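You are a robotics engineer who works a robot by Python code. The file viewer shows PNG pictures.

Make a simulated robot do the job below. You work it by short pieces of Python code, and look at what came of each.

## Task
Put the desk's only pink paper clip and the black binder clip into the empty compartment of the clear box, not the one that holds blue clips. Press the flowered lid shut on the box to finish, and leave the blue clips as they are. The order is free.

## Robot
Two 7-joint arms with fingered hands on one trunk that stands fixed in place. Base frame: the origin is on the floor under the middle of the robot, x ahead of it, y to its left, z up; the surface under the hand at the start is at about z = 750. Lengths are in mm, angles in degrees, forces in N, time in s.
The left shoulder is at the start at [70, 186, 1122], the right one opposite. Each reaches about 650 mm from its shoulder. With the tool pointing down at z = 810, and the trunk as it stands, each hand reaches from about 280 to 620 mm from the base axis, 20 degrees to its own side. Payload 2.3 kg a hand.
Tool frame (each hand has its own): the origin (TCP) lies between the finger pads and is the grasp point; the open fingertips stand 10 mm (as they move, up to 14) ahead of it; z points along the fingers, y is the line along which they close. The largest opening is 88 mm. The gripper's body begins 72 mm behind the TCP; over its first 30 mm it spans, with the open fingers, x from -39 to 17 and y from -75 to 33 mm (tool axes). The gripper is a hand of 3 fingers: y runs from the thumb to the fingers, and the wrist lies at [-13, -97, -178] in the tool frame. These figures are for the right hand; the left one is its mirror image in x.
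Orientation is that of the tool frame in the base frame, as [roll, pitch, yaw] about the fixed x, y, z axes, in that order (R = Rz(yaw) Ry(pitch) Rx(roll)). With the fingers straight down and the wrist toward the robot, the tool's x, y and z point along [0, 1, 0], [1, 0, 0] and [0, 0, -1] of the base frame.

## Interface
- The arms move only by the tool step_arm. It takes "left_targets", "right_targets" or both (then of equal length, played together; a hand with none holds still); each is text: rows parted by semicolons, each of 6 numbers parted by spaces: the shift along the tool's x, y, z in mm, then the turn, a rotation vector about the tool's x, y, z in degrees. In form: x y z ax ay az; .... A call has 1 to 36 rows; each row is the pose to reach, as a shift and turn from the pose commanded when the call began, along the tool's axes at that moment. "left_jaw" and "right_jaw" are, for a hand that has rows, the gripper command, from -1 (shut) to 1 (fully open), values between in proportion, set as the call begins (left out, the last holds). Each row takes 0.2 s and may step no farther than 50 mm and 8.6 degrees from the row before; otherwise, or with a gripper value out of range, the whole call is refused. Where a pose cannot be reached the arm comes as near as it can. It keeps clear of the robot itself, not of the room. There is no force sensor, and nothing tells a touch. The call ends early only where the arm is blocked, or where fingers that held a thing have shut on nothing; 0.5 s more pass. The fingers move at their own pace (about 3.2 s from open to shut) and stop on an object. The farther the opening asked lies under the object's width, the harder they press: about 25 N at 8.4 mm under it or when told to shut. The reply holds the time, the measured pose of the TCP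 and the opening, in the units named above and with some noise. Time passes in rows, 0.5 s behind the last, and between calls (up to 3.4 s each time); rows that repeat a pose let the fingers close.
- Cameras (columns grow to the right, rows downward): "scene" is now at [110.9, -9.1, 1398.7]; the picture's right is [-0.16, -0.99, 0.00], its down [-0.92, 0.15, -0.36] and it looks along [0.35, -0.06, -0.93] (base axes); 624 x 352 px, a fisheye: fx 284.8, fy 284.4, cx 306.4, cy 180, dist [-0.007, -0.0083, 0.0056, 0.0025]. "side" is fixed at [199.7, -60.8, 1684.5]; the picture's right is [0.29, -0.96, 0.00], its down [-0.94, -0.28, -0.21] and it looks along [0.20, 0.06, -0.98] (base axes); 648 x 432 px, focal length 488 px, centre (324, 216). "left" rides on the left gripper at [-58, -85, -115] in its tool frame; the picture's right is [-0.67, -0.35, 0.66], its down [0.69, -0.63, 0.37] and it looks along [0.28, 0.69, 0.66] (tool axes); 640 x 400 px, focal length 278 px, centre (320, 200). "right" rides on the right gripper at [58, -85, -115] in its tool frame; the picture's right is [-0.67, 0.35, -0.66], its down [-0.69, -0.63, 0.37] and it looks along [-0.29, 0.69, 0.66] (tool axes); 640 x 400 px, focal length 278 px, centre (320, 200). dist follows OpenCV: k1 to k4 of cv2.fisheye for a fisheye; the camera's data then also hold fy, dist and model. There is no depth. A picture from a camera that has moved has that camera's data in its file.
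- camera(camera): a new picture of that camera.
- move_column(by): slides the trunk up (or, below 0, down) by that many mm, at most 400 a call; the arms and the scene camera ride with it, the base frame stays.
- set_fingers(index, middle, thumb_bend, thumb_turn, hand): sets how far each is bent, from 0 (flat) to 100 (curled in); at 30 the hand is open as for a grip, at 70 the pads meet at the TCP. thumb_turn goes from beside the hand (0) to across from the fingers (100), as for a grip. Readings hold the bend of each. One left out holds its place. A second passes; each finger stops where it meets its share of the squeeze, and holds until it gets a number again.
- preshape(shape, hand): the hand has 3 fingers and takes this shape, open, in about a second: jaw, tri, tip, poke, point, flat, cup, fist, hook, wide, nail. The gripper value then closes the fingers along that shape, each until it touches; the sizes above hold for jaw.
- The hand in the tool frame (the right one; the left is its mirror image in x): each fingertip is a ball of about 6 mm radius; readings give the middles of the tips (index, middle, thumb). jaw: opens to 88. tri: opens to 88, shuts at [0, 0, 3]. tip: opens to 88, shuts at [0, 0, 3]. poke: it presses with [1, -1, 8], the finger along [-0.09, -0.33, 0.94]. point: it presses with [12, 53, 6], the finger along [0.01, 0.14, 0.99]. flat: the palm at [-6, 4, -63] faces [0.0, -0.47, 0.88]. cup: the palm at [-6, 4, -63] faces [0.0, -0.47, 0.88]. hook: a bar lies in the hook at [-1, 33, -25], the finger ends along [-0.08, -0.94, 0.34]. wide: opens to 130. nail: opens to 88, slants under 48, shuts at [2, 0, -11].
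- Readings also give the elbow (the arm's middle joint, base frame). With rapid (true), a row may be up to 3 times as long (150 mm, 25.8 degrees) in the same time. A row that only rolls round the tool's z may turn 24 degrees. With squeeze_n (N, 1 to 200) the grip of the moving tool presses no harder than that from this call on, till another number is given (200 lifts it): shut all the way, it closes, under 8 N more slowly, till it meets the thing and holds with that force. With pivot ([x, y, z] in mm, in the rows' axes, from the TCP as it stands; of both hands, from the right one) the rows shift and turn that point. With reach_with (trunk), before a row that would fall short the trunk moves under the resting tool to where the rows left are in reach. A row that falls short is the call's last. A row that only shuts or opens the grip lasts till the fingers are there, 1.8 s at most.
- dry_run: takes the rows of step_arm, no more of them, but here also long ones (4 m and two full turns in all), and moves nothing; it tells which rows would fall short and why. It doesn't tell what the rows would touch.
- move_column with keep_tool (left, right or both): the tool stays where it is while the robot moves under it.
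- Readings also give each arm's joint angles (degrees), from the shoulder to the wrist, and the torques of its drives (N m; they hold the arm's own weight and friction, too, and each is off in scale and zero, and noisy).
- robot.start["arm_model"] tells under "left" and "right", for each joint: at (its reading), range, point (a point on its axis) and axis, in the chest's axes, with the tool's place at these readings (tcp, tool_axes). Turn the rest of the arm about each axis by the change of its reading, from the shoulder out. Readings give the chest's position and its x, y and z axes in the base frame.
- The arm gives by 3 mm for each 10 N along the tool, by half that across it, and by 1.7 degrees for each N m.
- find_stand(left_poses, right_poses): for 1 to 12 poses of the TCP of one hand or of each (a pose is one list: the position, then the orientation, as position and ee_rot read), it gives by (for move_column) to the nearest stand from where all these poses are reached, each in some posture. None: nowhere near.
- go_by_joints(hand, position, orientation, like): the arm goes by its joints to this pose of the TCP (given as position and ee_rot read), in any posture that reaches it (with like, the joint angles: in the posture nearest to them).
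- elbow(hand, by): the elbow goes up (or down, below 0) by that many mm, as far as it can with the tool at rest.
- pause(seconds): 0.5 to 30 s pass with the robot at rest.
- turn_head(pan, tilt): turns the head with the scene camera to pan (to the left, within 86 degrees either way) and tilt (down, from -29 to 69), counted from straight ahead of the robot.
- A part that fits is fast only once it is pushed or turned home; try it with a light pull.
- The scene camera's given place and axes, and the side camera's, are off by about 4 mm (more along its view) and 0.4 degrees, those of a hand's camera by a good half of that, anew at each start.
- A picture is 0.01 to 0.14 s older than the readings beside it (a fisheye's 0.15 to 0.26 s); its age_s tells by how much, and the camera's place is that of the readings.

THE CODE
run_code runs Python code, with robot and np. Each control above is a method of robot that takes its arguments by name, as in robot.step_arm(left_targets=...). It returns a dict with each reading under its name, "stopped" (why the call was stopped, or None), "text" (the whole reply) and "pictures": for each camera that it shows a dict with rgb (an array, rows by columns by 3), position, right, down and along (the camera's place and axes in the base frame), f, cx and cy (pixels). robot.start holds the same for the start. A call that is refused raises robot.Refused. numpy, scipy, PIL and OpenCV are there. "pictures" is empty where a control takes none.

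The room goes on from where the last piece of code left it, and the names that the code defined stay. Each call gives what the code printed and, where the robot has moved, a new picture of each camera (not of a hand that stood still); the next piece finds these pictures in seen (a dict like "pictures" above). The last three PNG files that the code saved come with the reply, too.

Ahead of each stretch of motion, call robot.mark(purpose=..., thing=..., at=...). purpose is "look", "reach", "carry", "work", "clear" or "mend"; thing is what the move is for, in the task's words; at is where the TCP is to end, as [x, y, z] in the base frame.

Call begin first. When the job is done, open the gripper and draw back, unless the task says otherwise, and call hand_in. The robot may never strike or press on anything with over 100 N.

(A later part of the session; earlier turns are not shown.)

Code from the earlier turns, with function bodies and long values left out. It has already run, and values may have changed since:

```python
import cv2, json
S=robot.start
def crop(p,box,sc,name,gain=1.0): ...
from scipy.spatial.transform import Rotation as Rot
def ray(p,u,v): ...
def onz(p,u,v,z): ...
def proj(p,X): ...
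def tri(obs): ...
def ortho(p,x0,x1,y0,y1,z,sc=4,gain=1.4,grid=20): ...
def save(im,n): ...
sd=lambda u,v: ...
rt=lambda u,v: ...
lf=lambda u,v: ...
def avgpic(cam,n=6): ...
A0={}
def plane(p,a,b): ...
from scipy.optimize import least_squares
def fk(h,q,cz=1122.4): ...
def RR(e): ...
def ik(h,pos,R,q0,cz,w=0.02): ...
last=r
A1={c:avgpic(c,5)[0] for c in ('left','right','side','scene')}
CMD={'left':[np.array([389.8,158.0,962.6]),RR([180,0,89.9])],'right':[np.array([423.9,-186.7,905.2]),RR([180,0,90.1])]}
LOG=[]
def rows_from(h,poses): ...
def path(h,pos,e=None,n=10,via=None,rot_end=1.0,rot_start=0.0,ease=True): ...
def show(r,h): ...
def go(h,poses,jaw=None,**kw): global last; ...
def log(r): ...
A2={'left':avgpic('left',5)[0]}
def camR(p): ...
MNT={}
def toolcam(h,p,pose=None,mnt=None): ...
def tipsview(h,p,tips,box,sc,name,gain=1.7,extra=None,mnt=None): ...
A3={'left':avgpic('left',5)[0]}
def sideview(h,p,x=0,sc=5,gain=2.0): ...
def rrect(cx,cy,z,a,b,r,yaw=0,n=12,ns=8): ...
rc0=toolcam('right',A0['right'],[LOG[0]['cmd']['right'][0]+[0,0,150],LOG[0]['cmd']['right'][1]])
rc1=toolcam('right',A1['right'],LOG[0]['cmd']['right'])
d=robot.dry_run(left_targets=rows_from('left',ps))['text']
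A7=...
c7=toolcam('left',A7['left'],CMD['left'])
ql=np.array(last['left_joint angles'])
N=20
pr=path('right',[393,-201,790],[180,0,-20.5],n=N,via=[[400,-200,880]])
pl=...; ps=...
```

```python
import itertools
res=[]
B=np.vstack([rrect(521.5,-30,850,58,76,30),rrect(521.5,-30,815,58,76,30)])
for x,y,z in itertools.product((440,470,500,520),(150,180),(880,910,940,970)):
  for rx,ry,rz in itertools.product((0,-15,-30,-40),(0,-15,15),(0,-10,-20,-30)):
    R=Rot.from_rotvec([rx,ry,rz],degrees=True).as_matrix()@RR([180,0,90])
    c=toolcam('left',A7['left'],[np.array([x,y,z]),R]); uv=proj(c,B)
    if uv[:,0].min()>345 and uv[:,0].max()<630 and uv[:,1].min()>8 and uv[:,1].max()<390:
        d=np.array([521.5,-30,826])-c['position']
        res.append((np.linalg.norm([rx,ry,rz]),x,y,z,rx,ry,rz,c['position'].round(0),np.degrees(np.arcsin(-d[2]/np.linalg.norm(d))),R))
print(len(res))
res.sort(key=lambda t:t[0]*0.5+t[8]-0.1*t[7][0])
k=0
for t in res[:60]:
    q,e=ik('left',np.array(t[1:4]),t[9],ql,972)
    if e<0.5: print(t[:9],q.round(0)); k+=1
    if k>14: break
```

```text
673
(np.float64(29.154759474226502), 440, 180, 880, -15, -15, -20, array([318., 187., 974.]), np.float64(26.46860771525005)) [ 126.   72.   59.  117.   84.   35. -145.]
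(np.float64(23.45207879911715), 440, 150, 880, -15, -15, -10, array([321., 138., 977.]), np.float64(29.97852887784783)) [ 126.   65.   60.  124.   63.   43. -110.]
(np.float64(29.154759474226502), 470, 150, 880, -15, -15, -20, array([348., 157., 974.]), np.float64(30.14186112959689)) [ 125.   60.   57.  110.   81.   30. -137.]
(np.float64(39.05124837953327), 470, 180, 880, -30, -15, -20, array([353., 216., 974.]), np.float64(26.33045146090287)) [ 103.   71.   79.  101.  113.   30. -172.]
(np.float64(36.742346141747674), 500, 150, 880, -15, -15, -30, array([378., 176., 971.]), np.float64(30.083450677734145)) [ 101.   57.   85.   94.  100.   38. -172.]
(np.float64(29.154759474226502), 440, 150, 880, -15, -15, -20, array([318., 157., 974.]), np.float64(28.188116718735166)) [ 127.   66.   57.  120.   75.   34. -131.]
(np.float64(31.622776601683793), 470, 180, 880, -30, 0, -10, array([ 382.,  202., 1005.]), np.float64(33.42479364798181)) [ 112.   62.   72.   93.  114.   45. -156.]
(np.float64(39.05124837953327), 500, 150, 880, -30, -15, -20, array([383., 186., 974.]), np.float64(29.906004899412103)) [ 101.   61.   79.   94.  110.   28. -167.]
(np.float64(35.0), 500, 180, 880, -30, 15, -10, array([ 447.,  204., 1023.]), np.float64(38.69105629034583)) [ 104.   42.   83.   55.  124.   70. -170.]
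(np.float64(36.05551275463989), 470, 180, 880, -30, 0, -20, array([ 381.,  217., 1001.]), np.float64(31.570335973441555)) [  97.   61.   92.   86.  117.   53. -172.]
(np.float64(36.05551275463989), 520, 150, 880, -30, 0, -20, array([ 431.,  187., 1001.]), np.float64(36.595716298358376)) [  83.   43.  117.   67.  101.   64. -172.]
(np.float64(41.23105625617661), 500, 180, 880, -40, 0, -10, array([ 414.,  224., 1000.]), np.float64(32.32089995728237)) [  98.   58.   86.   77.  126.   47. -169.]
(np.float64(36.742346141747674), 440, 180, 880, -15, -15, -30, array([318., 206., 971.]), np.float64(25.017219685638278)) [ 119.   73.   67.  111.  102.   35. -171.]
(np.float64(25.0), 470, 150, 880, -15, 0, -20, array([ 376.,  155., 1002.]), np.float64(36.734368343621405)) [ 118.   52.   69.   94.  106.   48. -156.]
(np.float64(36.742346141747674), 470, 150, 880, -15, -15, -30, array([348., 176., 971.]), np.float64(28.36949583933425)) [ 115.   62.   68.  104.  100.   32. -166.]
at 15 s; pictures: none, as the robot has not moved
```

```python
Rl=Rot.from_rotvec([-18,-13,-20],degrees=True).as_matrix()@RR([180,0,90])
pl=path('left',[470,160,888],Rl,n=10,via=[[525,40,890]])
d=robot.dry_run(left_targets=rows_from('left',pl))['text']; assert d.startswith('every row'),d
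robot.mark(purpose='clear',thing='pink paper clip',at=[470,160,888])
r=go('left',pl,jaw=1); assert not r['stopped']
robot.mark(purpose='reach',thing='black binder clip',at=[394,-201,760])
r=robot.preshape(shape='tip',hand='right'); log(r)
pr=path('right',[394,-201,785],[180,0,-21],n=19,via=[[398,-200,880]])
d=robot.dry_run(right_targets=rows_from('right',pr))['text']; assert d.startswith('every row'),d
r=go('right',pr,jaw=50/44-1)
A8={c:avgpic(c,5)[0] for c in ('left','right','side')}; L8=LOG[-1]
rc8=toolcam('right',A8['right'],CMD['right']); print(rc8['position'],A8['right']['position'])
save(ortho(rc8,350,460,-260,-140,750,sc=8,gain=1.8,grid=10),'c.png')
tipsview('right',A8['right'],last['right_fingertips'],(210,170,380,340),6,'a.png',2.0)
```

```text
stopped None t 17.7
 cmd [470. 160. 888.] [163.73  15.15  67.57]
   position [469.2, 161.4, 886.9]
   ee_rot [163.4, 15.3, 67.3]
   grip_width 81.6
   bend [30.0, 93.0, 36.0, 98.0]
   fingertips [[0.0, 48.9, 1.9], [6.3, -3.0, -40.0], [-0.9, -49.8, 0.3]]
   joint angles [127.6, 62.5, 55.6, 108.0, 95.8, 30.2, -149.4]
   joint torques [5.94, -2.25, 3.03, -1.1, -0.03, -0.43, 0.06]
   elbow [174.0, 382.3, 1036.3]
   chest [4.7, 0.9, 972.1]
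stopped None t 23.4
 cmd [ 394. -201.  785.] [180.   0. -21.]
   position [393.4, -201.8, 784.9]
   ee_rot [180.0, 0.2, -21.2]
   grip_width 48.7
   bend [47.0, 93.0, 49.0, 100.0]
   fingertips [[-0.3, 31.3, 2.8], [-7.8, -2.9, -40.3], [0.2, -32.3, 1.9]]
   joint angles [129.8, -4.5, 14.3, 86.9, 140.6, 72.6, -32.4]
   joint torques [7.01, 0.84, -0.16, -0.91, -0.26, 0.22, 0.07]
   elbow [259.5, -160.9, 1100.7]
   chest [5.2, 2.4, 972.5]
[ 478.61 -142.43  900.  ] [ 478.7 -141.5  899.1]
at 24 s; pictures: scene, right, left, side, c.png, a.png
```

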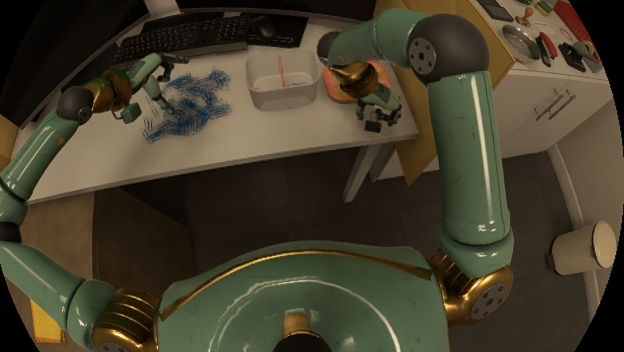

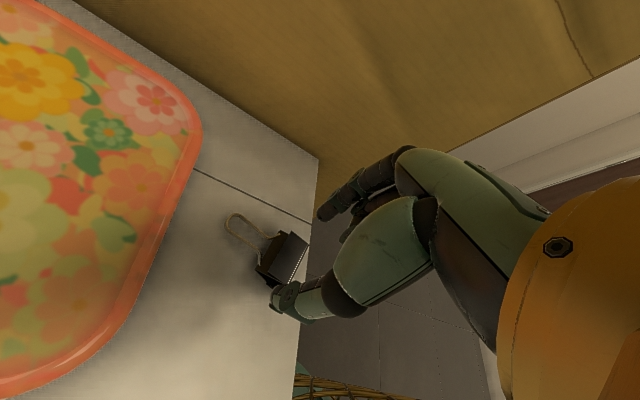

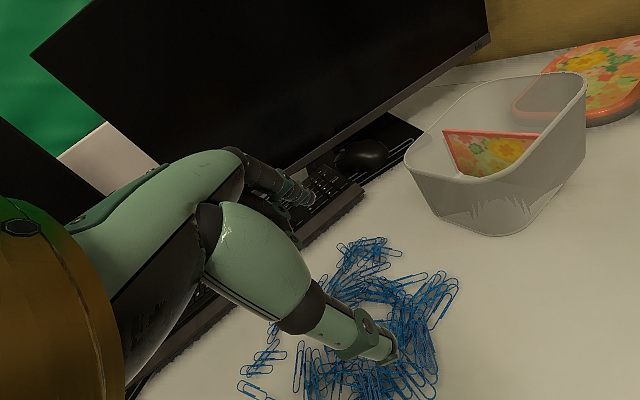

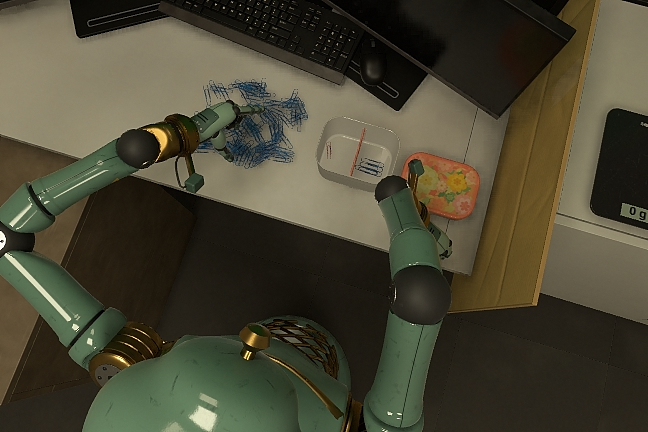

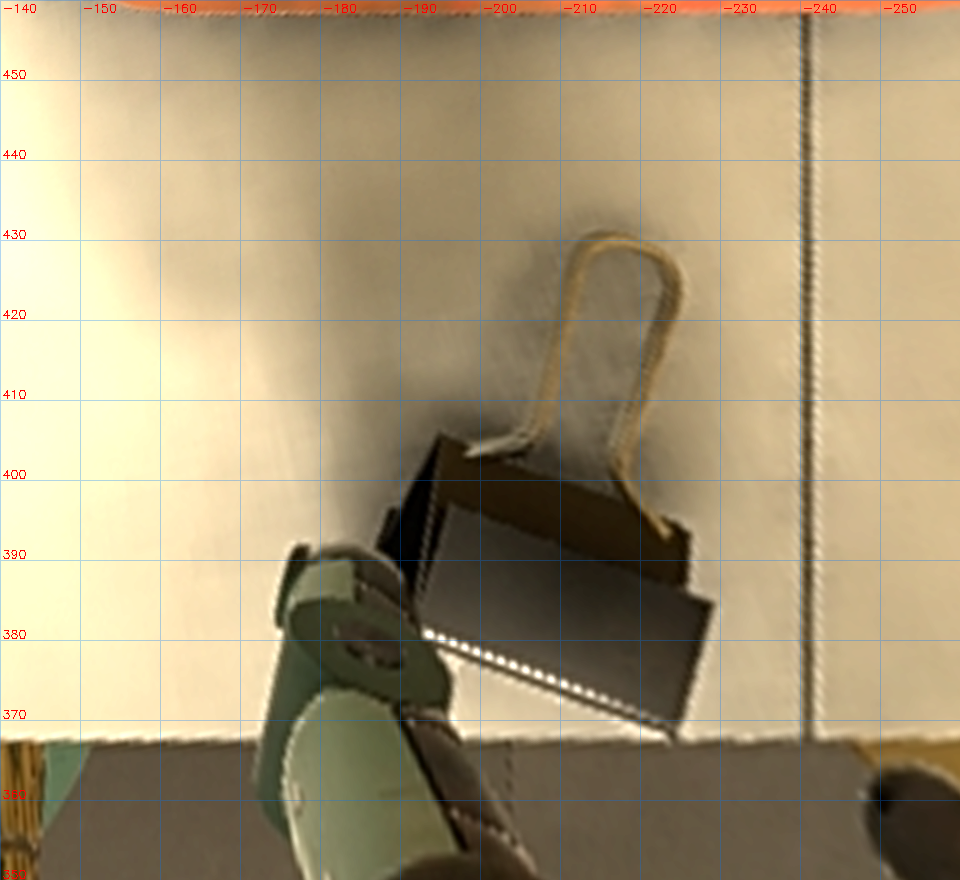

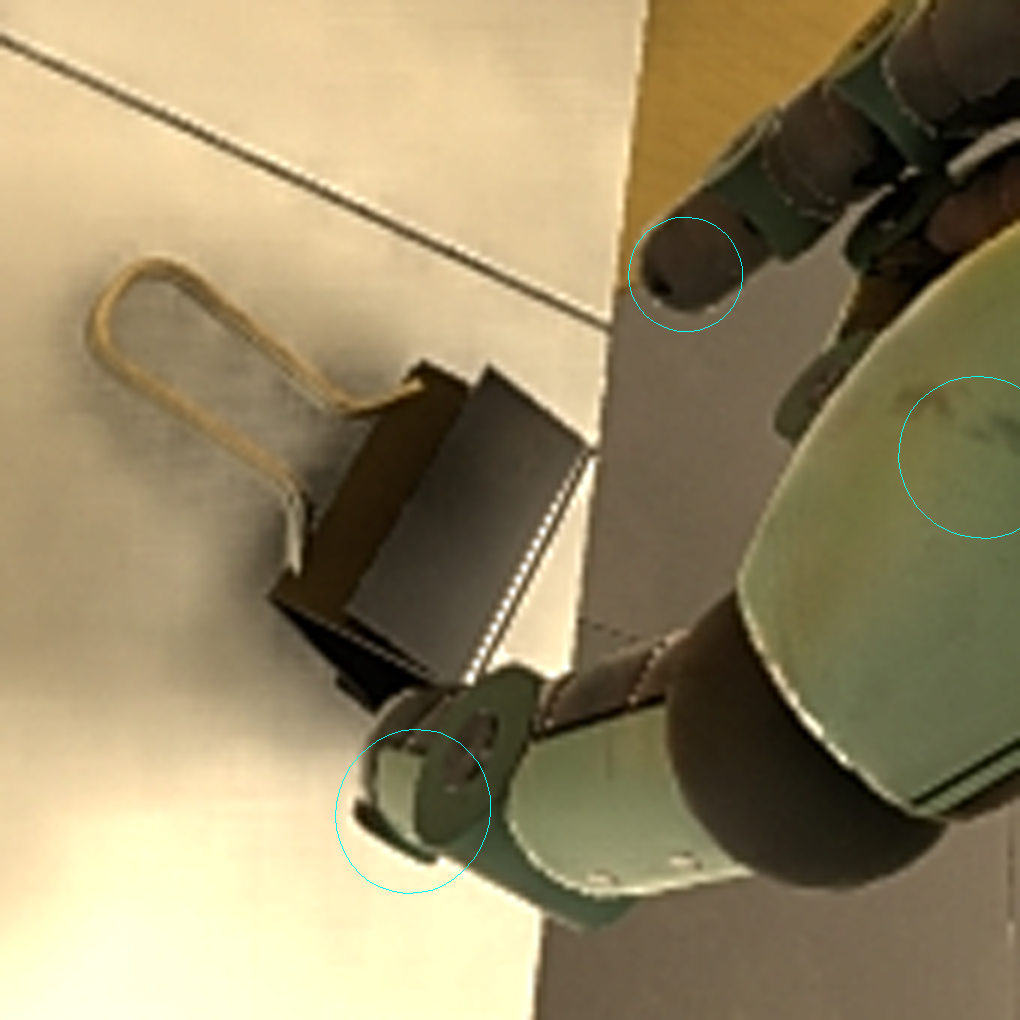

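```python
def meanpose(h,L,pic=None,dz=0):
    ps=[L['cmd'][h][0]+[0,0,dz],np.array(L['r'][h+'_position'])];Rs=[L['cmd'][h][1],RR(L['r'][h+'_ee_rot'])]
    if pic is not None:
        U,_,Vt=np.linalg.svd(camR(pic)@MNT[h][1].T);R=U@Vt; Rs.append(R); ps.append(pic['position']-R@MNT[h][0])
    return [np.mean(ps,0),Rot.from_matrix(Rs).mean(weights=[0.4,1,1][:len(Rs)]).as_matrix()]
LOG[0]['cmd']['right'][0]=np.array([424.3,-187.5,905.1])
L0={'cmd':LOG[0]['cmd'],'r':S}
V={'l0':('left',A0['left'],meanpose('left',L0,A0['left'],150)),'l1':('left',A1['left'],meanpose('left',LOG[0],A1['left'])),
   'l2':('left',A2['left'],meanpose('left',LOG[2],A2['left'])),'l3':('left',A3['left'],meanpose('left',LOG[3],A3['left'])),
   'l7':('left',A7['left'],meanpose('left',LOG[7],A7['left'])),'l8':('left',A8['left'],meanpose('left',L8,A8['left'])),
   'r0':('right',A0['right'],meanpose('right',L0,A0['right'],150)),'r1':('right',A1['right'],meanpose('right',LOG[0],A1['right'])),'r8':('right',A8['right'],meanpose('right',L8,A8['right']))}
C={k:toolcam(h,p,ps) for k,(h,p,ps) in V.items()}; C['s']=A8['side']; C['s0']=A0['side']
ims=[ortho(C[k],455,590,-290,-115,765,sc=3,gain=1.5,grid=10) for k in ('r0','r1','r8','l0','l7','l8','s','l1','s0')]
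save(np.vstack([np.hstack(ims[:3]),np.hstack(ims[3:6]),np.hstack(ims[6:])]),'b.png')
```

```text
at 24 s; pictures: b.png
```

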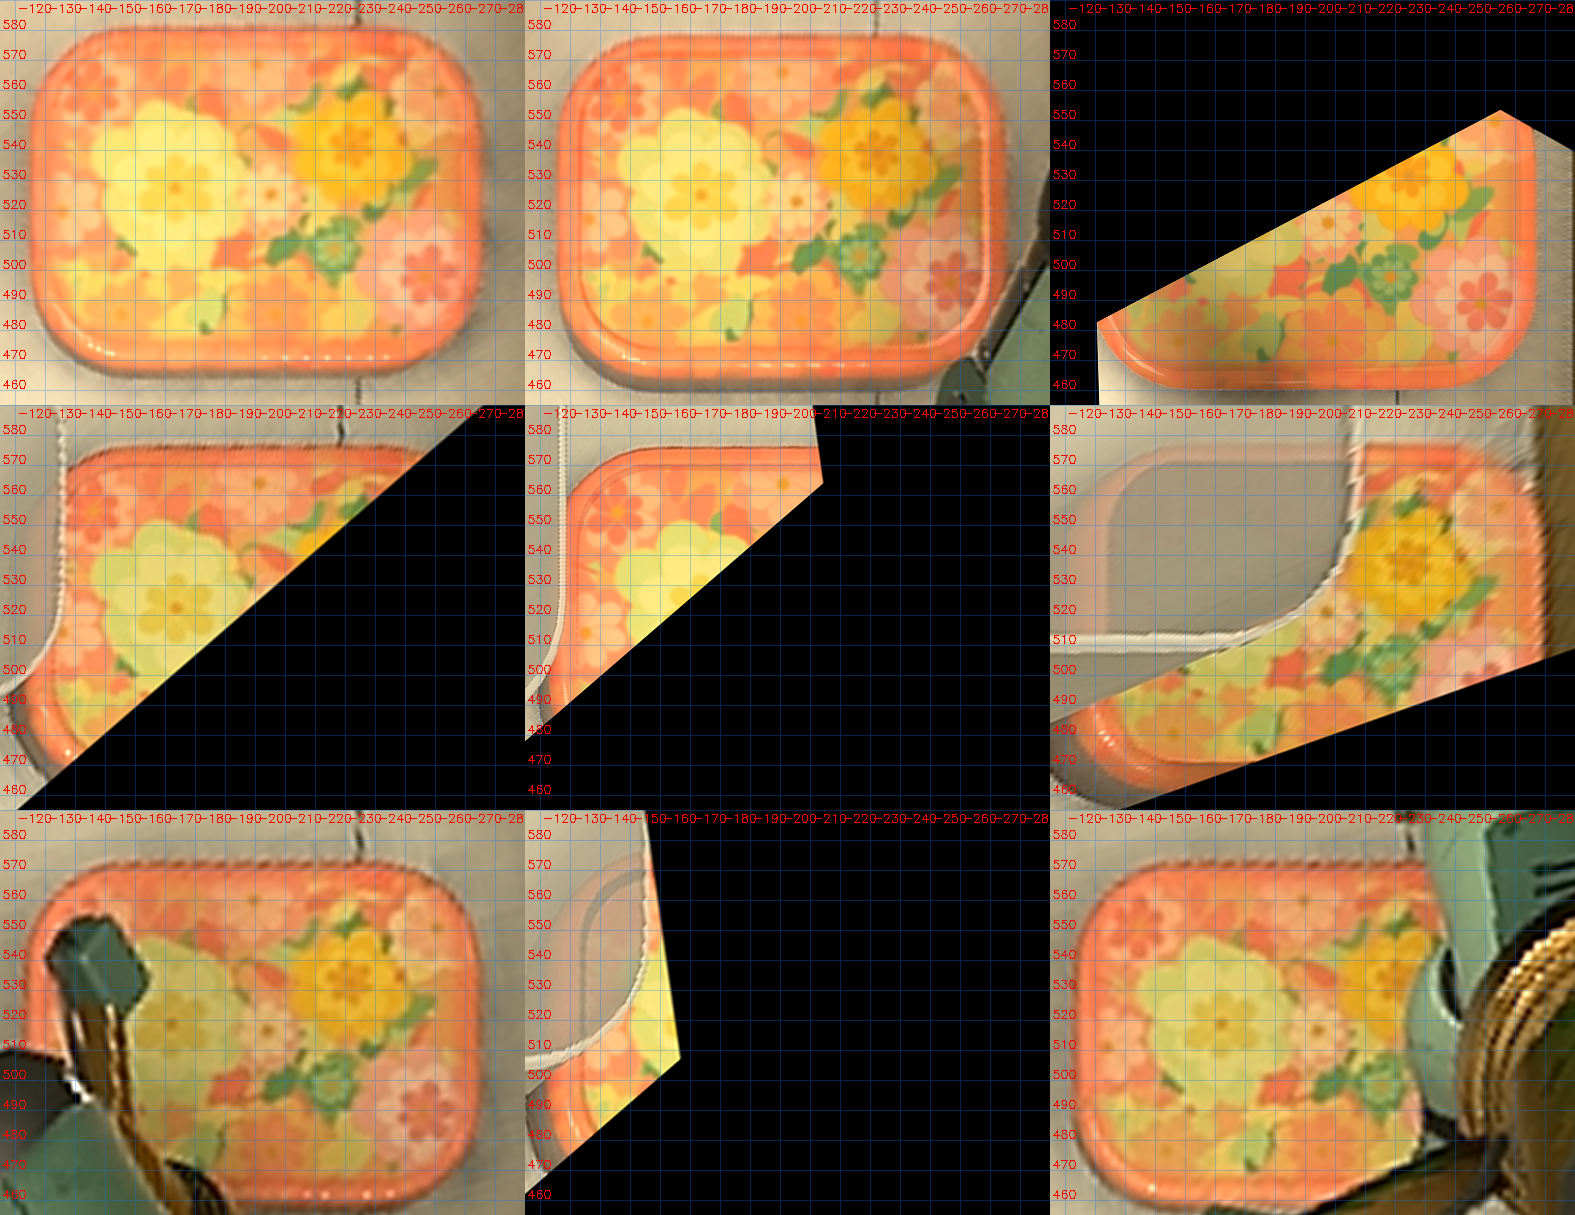

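```python
order=('r0','r1','r8','l0','l7','l8','s','l1','s0')
def mp(u,v):
    i=int(u//525)+3*int(v//405);k=order[i]
    X=[590-(v-405*(v//405))/3,-115-(u-525*(u//525))/3,765]
    return k,proj(C[k],X)[0]
LM={'big':[(175,187.5),(701,194.5),(176,607.5),(1221,1024)],'white':[(270,194),(796.5,201.5),(1327.5,222.5),(1327,612),(268,1030)],
'yellow':[(352,150),(880,157.5),(1410,178),(1410,567),(348,986)],'pink':[(423,276),(950,282),(1481,304),(420,1112)],
'green':[(334,249),(860,256),(1391,276),(1391,666)],'red':[(92,93),(619,101),(94,512),(618,512),(1139,928)],
'top':[(256,65),(783,72),(259,484),(783,484),(1304,901)],'lp':[(62,213),(588,220),(586,633),(63,632)],
'll':[(116,314),(642,320),(1172,342),(1174,734),(1162,1150)],'low':[(277,313),(802,319),(1333,341)]}
OB={n:[mp(*q) for q in L] for n,L in LM.items()}
OB['seam']=[('r0',np.array(rt(574,1208)[1:])),('r1',np.array([636.5/3-.5,1140.5/3-.5])),('r8',np.array([210+610.5/6-.5,170+327.5/6-.5])),('s',np.array(sd(871,702)[1:]))]
OB['div']=[('r0',np.array(rt(557,265)[1:])),('l0',np.array(lf(305,437)[1:])),('s',np.array(sd(577,153)[1:])),('r1',np.array([600.5/3-.5,171.5/3-.5])),('l7',np.array([200+409.5/2.5-.5,60+301.5/2.5-.5]))]
def patch(c,X,hw,sc=3):
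    im=ortho(c,X[0]-hw,X[0]+hw,X[1]-hw,X[1]+hw,X[2],sc=sc,gain=1,grid=0).astype(np.float32)[...,0]
    return cv2.GaussianBlur(im,(0,0),2.5)
def match(ref,k,X,hw=13,sr=9):
    T=patch(C[ref],X,hw);I=patch(C[k],X,hw+sr)
    m=cv2.matchTemplate(I,T,cv2.TM_CCOEFF_NORMED);_,mx,_,loc=cv2.minMaxLoc(m)
    Y=np.array(X,float)+[sr-loc[1]/3,sr-loc[0]/3,0]
    return mx,Y
for n,ref,X,ks in (('b1','l0',[516,274,750.3],('l1','l2','l3','s','l8')),('b2','l1',[632,131,750.3],('l0','r0','l8','s')),('b3','l1',[558,99,750.3],('l0','r0','l8','s')),('b4','l1',[518,106,750.3],('l0','r0','l8','s','l7')),
   ('b5','l1',[452,176,750.3],('l0','s0','l8')),('pk','l2',[378,128,750.3],('l0','l1','s0')),('in','l7',[522,-62,754],('r0','s')),('pad','l1',[658,-83,753],('l0','r0','l7','s')),('kb','l1',[680,46,752],())):
    L=[(ref,proj(C[ref],X)[0])]
    for k in ks:
        mx,Y=match(ref,k,X,hw=22 if n=='in' else 12); print(n,k,round(mx,2),Y-X)
        if mx>0.75: L.append((k,proj(C[k],Y)[0]))
    if len(L)>1: OB[n]=L
TIP=[('left',[-1.8,14.5,-10.6],[270+388.5/9-.5,190+323.5/9-.5]),('left',[9.1,50,3.2],[270+172.5/6-.5,170+224.5/6-.5]),('left',[-2.1,-15.8,-11.5],[270+560.5/9-.5,190+722.5/9-.5]),
     ('right',[-9.1,50.2,3.0],[230+682.5/6-.5,165+236.5/6-.5]),('right',[-0.3,31.3,2.8],[210+693.5/6-.5,170+259.5/6-.5])]
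MIR=[([270+298.5/6-.5,170+934.5/6-.5],[230+565.5/6-.5,165+891.5/6-.5]),([270+400.5/6-.5,170+994.5/6-.5],[230+469.5/6-.5,165+948.5/6-.5]),([270+575.5/6-.5,170+895.5/6-.5],[230+300.5/6-.5,165+858.5/6-.5])]
vk=list(V);ln=list(OB)
def unpack(x):
    mn={h:[MNT[h][0]+x[6*i:6*i+3],Rot.from_rotvec(x[6*i+3:6*i+6],degrees=True).as_matrix()@MNT[h][1]] for i,h in enumerate(('left','right'))}
    cs={}
    s=dict(A8['side']);s['position']=s['position']+x[12:15];s['right'],s['down'],s['along']=(Rot.from_rotvec(x[15:18],degrees=True).as_matrix()@camR(s)).T
    cs['s']=cs['s0']=s
    for i,k in enumerate(vk):
        h,p,ps=V[k];d=x[18+6*i:24+6*i]
        cs[k]=toolcam(h,p,[ps[0]+d[:3],Rot.from_rotvec(d[3:],degrees=True).as_matrix()@ps[1]],mn[h])
    o=18+6*len(vk)
    return mn,cs,x[o:].reshape(-1,3)
def resid(x):
    mn,cs,X=unpack(x); r=[x[:12]/np.tile([2,2,2,.3,.3,.3],2),x[12:18]/[4,4,7,.4,.4,.4],x[18:18+6*len(vk)]/np.tile([.6,.6,.6,.1,.1,.1],len(vk))]
    for n,Xi in zip(ln,X):
        for k,uv in OB[n]: r.append((proj(cs[k],Xi)[0]-uv)/0.5)
        if n in LM: r.append([(Xi[2]-X[0][2])/0.2])
        if n in ('b1','b2','b3','b4','pk','seam'): r.append([(Xi[2]-X[ln.index('seam')][2]-(0 if n=='seam' else .5))/0.4])
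    for h,t,uv in TIP: r.append((proj(toolcam(h,A0[h],mnt=mn[h]),t)[0]-uv)/1.2)
    for (a,b),Xi in zip(MIR,X[len(ln):]):
        r.append((proj(toolcam('left',A0['left'],mnt=mn['left']),Xi)[0]-a)/.7); r.append((proj(toolcam('right',A0['right'],mnt=mn['right']),Xi*[-1,1,1])[0]-b)/.7); r.append([(Xi[0]+4)/4])
    return np.concatenate(r)
X0=[tri([(C[k],*uv) for k,uv in OB[n]])[0] for n in ln]
for a,b in MIR:
    o,d=ray(toolcam('left',A0['left']),*a);X0.append(o+d*(-4-o[0])/d[0])
sol=least_squares(resid,np.r_[np.zeros(18+6*len(vk)),np.ravel(X0)],loss='soft_l1')
MN,CS,XL=unpack(sol.x); print(sol.cost,len(sol.fun),len(sol.x)); print(sol.x[:18+6*len(vk)].reshape(-1,6))
for n,Xi in zip(ln,XL): print(n,Xi)
XLM=dict(zip(ln,XL))
```

```text
b1 l1 0.92 [-0.33 -0.33  0.  ]
b1 l2 0.92 [-0.67  0.33  0.  ]
b1 l3 0.89 [-1.67 -0.33  0.  ]
b1 s 0.35 [ 9.   -0.33  0.  ]
b1 l8 0.21 [9.   3.33 0.  ]
b2 l0 0.92 [-0.33  0.33  0.  ]
b2 r0 0.89 [ 4.   -1.67  0.  ]
b2 l8 0.95 [-0.33  0.    0.  ]
b2 s 0.89 [-4.  1.  0.]
b3 l0 0.97 [0.   0.33 0.  ]
b3 r0 0.89 [ 4.33 -1.    0.  ]
b3 l8 0.96 [ 0.   -0.33  0.  ]
b3 s 0.89 [-2.67  1.67  0.  ]
b4 l0 0.95 [0.   0.33 0.  ]
b4 r0 0.96 [ 5. -2.  0.]
b4 l8 0.98 [0. 0. 0.]
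b4 s 0.93 [-2.67  1.33  0.  ]
b4 l7 0.75 [-0.67  0.33  0.  ]
b5 l0 0.97 [0.   0.33 0.  ]
b5 s0 0.92 [-2.    1.67  0.  ]
b5 l8 0.7 [ 9.   -0.67  0.  ]
pk l0 0.58 [1.67 2.67 0.  ]
pk l1 0.63 [1.   1.33 0.  ]
pk s0 0.58 [-1.67  1.    0.  ]
in r0 0.98 [ 5.33 -1.33  0.  ]
in s 0.95 [-2.67  1.    0.  ]
pad l0 0.96 [-4.  2.  0.]
pad r0 0.96 [0.33 2.33 0.  ]
pad l7 0.98 [-2.33  1.33  0.  ]
pad s 0.95 [-8.33  3.33  0.  ]
18.409728441534234 278 138
[[-0.4   0.71  0.29  0.11  0.08  0.07]
 [ 1.46 -4.41 -1.88  0.11 -0.04  0.04]
 [ 1.4  -0.64 -3.07 -0.05 -0.14  0.07]
 [ 0.17 -0.13 -0.23 -0.01 -0.02  0.02]
 [-0.05  0.06 -0.04  0.03  0.02 -0.03]
 [ 0.03 -0.07 -0.01 -0.    0.   -0.01]
 [ 0.08  0.08  0.28  0.02 -0.02 -0.  ]
 [-0.46  0.27  0.2   0.    0.01 -0.  ]
 [-0.12  0.27 -0.14 -0.03  0.01 -0.01]
 [-0.67 -0.11  0.02 -0.01  0.05 -0.04]
 [ 0.5   0.14  0.28  0.01 -0.04  0.01]
 [ 0.33 -0.66 -0.33  0.01  0.01  0.01]]
big [ 521.39 -172.5   766.17]
white [ 519.16 -204.42  766.15]
yellow [ 533.98 -231.91  766.16]
pink [ 491.93 -255.52  766.2 ]
green [ 501.26 -225.58  766.13]
red [ 553.03 -145.16  766.18]
top [ 562.28 -199.76  766.16]
lp [ 513.16 -134.68  766.16]
ll [ 479.26 -152.56  766.24]
low [ 479.61 -206.26  766.18]
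seam [ 369.35 -238.53  749.75]
div [569.2  -30.73 816.79]
b1 [515.71 273.48 750.16]
b2 [631.   130.72 750.26]
b3 [557.31  99.04 750.41]
b4 [517.88 105.84 750.15]
b5 [453.13 176.6  747.32]
in [522.62 -62.02 752.  ]
pad [651.23 -80.63 756.35]
at 24 s; pictures: none, as the robot has not moved
```

```python
save(np.hstack([ortho(CS[k],365,450,-240,-165,750,sc=7,gain=2.4,grid=10) for k in ('r0','r1','r8')]),'a.png')
f8=lambda u,v:(CS['r8'],210+(u+.5)/6-.5,170+(v+.5)/6-.5)
f1=lambda u,v:(CS['r1'],(u+.5)/3-.5,(v+.5)/3-.5)
print('mouth L',tri([f8(271,598),f1(605,910)]))
print('mouth R',tri([f8(424,361),f1(657,999)]))
print('spine top R',tri([f8(597,452),f1(612,1048)]))
print('loop',tri([f8(112,278),f1(706,892)]))
print('spine bottom',onz(*f1(531,957),749.8),onz(*f1(589,1055),749.8))
crop(A1['right'],(165,285,245,360),12,'b.png',2.6)
```

```text
mouth L (array([ 410.71, -190.17,  756.17]), [[0.1, -0.6], [-0.4, -0.2]])
mouth R (array([ 399.46, -219.  ,  757.37]), [[-0.1, 0.4], [0.3, 0.1]])
spine top R (array([ 381.41, -212.38,  766.24]), [[-0.0, 0.3], [0.2, 0.1]])
loop (array([ 433.63, -215.21,  754.04]), [[-0.2, 1.1], [0.6, 0.2]])
spine bottom [ 391.56 -182.74  749.8 ] [ 379.93 -212.96  749.8 ]
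at 24 s; pictures: a.png, b.png
```

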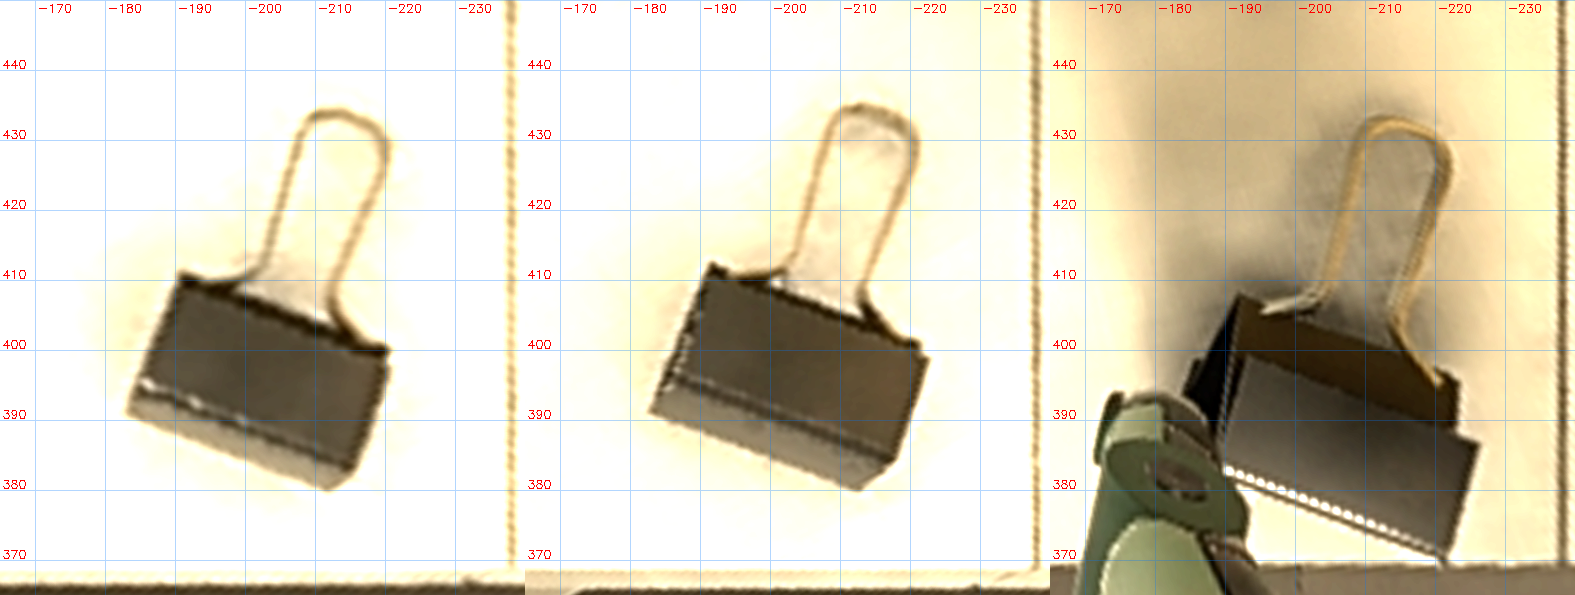

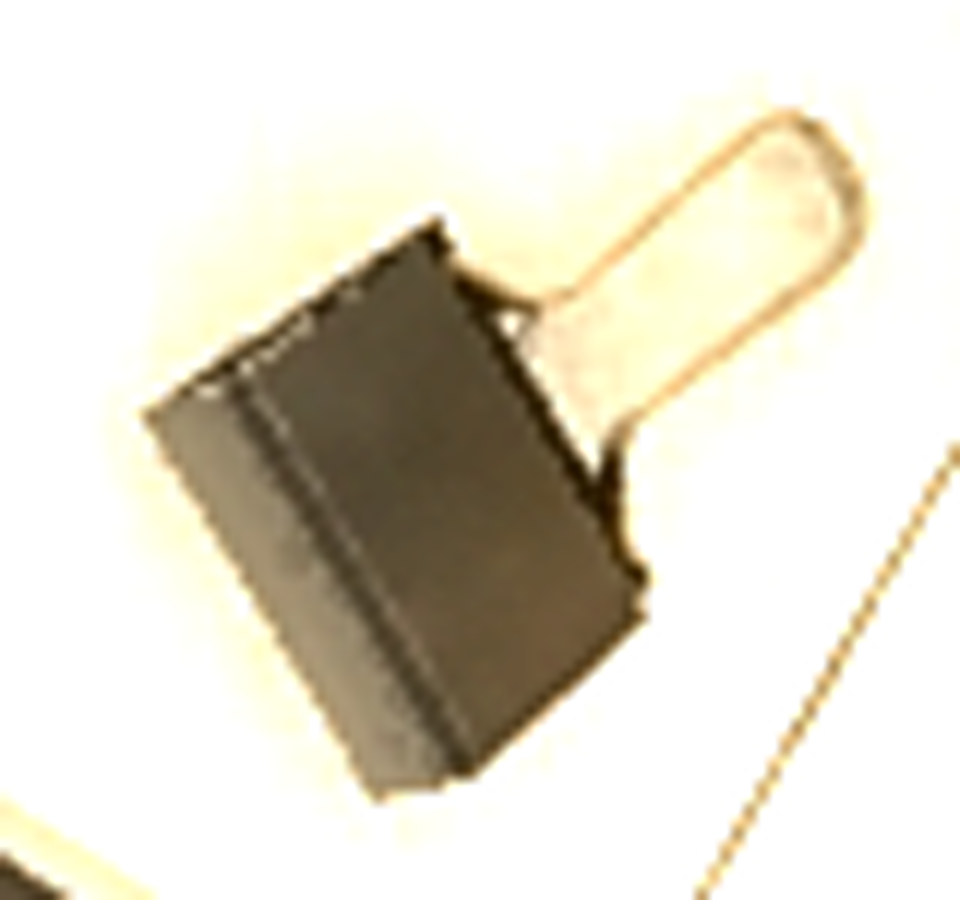

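```python
r=go('right',path('right',[393,-200.2,760.6],n=5)); assert not r['stopped']
A9=avgpic('right',3)[0]
tipsview('right',A9,last['right_fingertips'],(230,170,380,320),6,'a.png',2.2,mnt=MN['right'])
r=go('right',path('right',CMD['right'][0],n=1),jaw=-1,squeeze_n=10)
A9=avgpic('right',3)[0]
tipsview('right',A9,last['right_fingertips'],(230,170,380,320),6,'b.png',2.2,mnt=MN['right'])
if 22<r['right_grip_width']<35:
    robot.mark(purpose='carry',thing='black binder clip',at=[528,-5,780])
    p0,R0=CMD['right']
    r=go('right',[(p0+d,R0) for d in ([0,0,5],[1,0,13],[4,0,23],[9,1,33])])
    A9=avgpic('right',3)[0]
    tipsview('right',A9,last['right_fingertips'],(230,170,380,320),6,'c.png',2.2,mnt=MN['right'])
```

```text
stopped None t 26.9
 cmd [ 393.  -200.2  760.6] [180.   0. -21.]
   position [393.1, -199.6, 759.2]
   ee_rot [180.0, 0.3, -21.2]
   grip_width 48.7
   bend [47.0, 93.0, 49.0, 100.0]
   fingertips [[-0.3, 31.3, 2.8], [-7.8, -2.9, -40.3], [0.2, -32.3, 1.9]]
   joint angles [125.7, -5.2, 13.8, 86.7, 139.5, 69.6, -29.9]
   joint torques [7.09, 0.01, 0.0, -0.8, -0.21, 0.3, 0.05]
   elbow [269.7, -159.9, 1088.0]
   chest [5.2, 2.5, 972.5]
stopped None t 28.9
 cmd [ 393.  -200.2  760.6] [180.   0. -21.]
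   position [393.2, -199.5, 759.4]
   ee_rot [180.0, 0.2, -21.2]
   grip_width 27.3
   bend [58.0, 97.0, 57.0, 100.0]
   fingertips [[-1.1, 19.8, 3.5], [-7.0, -2.8, -44.3], [-0.1, -21.2, 2.4]]
   joint angles [125.7, -5.2, 13.8, 86.6, 139.5, 69.6, -30.0]
   joint torques [6.92, 0.78, 0.07, -0.64, -0.16, 0.15, 0.04]
   elbow [269.7, -159.9, 1088.0]
   chest [5.1, 2.5, 972.5]
stopped None t 30.3
 cmd [ 402.  -199.2  793.6] [180.   0. -21.]
   position [400.5, -198.5, 791.9]
   ee_rot [180.0, 0.3, -21.2]
   grip_width 26.4
   bend [57.0, 100.0, 58.0, 100.0]
   fingertips [[-1.1, 19.8, 3.5], [-7.0, -2.0, -49.8], [0.1, -20.4, 1.6]]
   joint angles [129.3, -4.1, 15.4, 83.4, 140.4, 75.8, -33.6]
   joint torques [7.29, 0.39, -0.14, -0.96, -0.31, 0.23, 0.04]
   elbow [261.1, -161.9, 1101.7]
   chest [5.3, 2.5, 972.5]
at 30 s; pictures: scene, right, side, a.png, b.png, c.png
```

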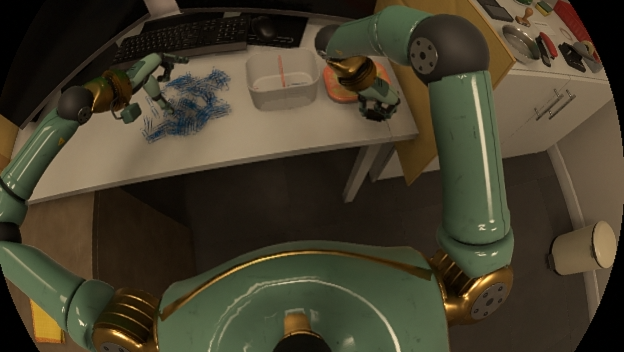

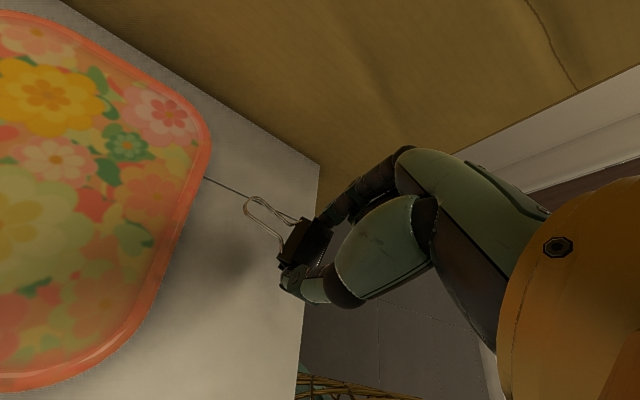

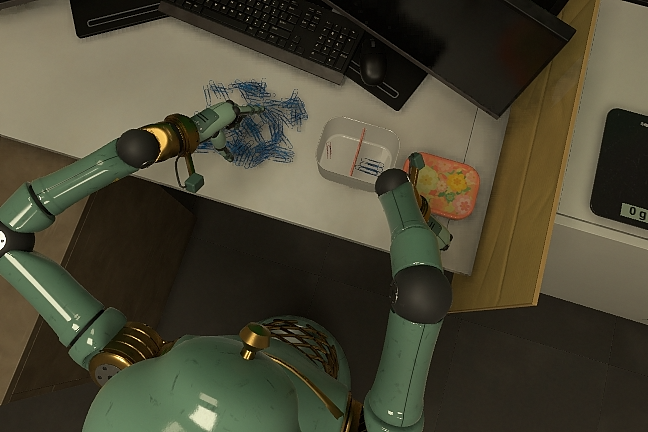

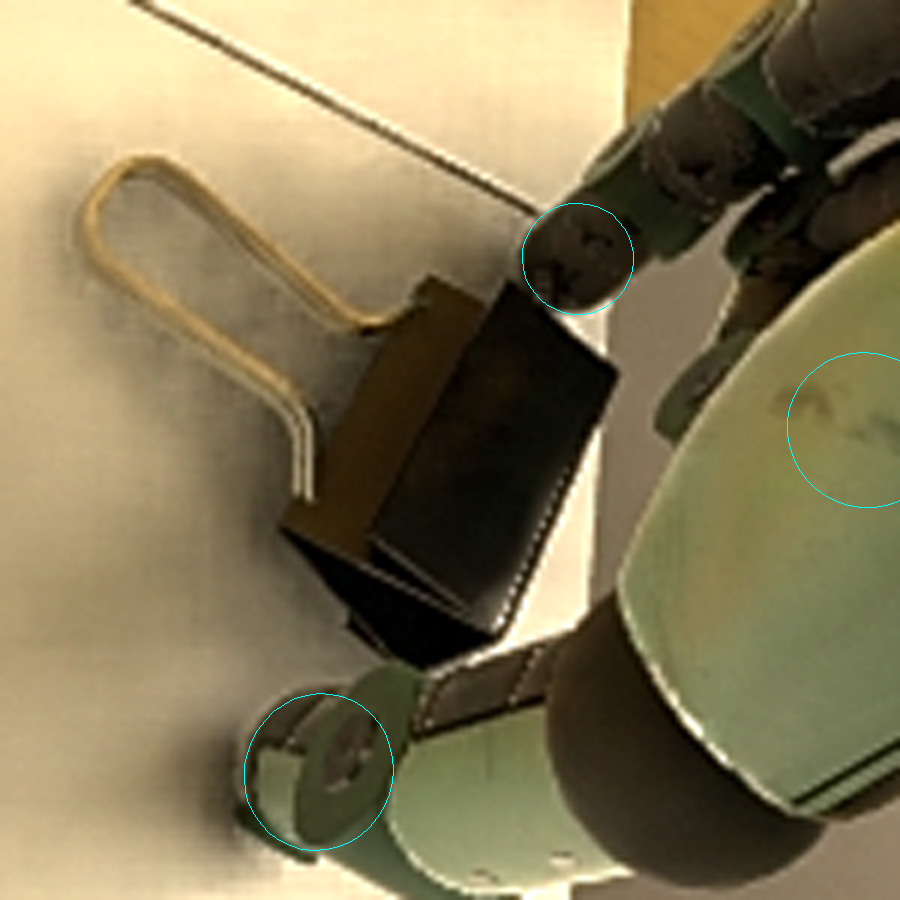

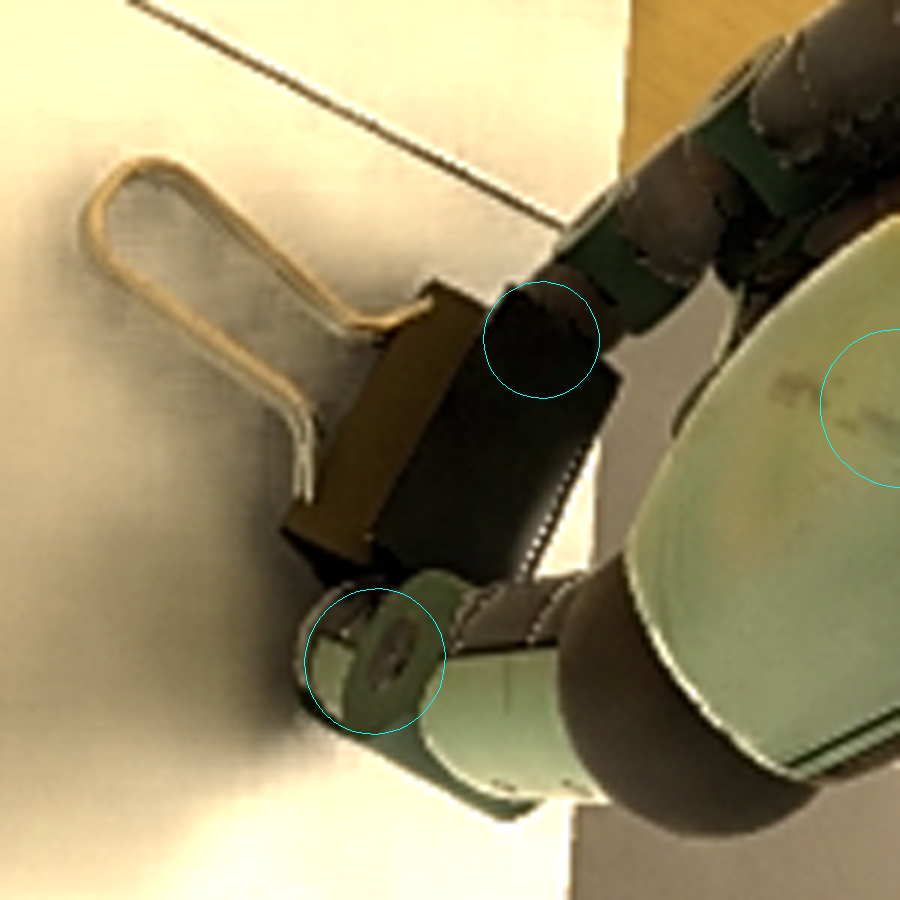

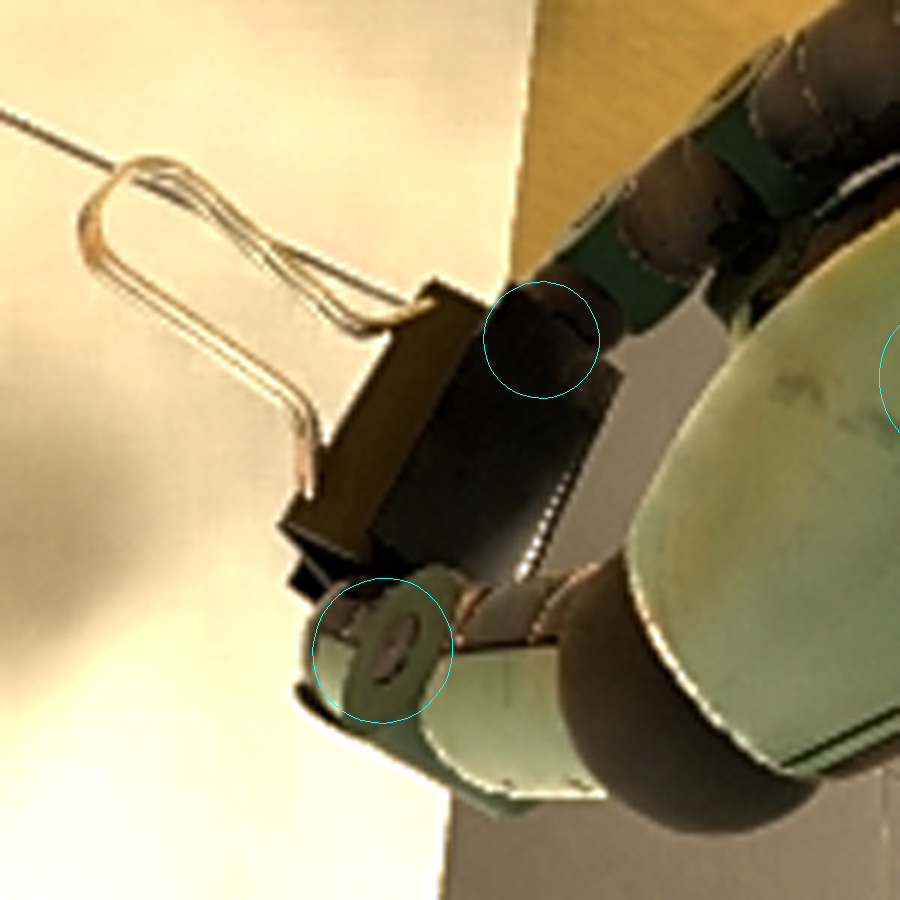

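```python
def ov(c,x0,x1,y0,y1,z,curves,sc=3,gain=1.6,grid=0):
    im=ortho(c,x0,x1,y0,y1,z,sc=sc,gain=gain,grid=grid)
    for cu,col in curves:
        o=c['position']; X=o+(cu-o)*((z-o[2])/(cu[:,2]-o[2]))[:,None]
        for q in X: cv2.circle(im,(int(round((y1-q[1])*sc)),int(round((x1-q[0])*sc))),1,col,-1)
    return im
rim=rrect(521,-30,826,55.5,74,31)
ims=[ov(CS[k],450,595,-115,55,826,[(rim,(255,0,0))]) for k in ('l0','l1','l2','l7','l8','r0','r1','s0','l3')]
save(np.vstack([np.hstack(ims[:3]),np.hstack(ims[3:6]),np.hstack(ims[6:])]),'b.png')
save(ortho(CS['l7'],450,595,-115,55,752,sc=5,gain=1.6,grid=10),'a.png')
```

```text
at 30 s; pictures: b.png, a.png
```

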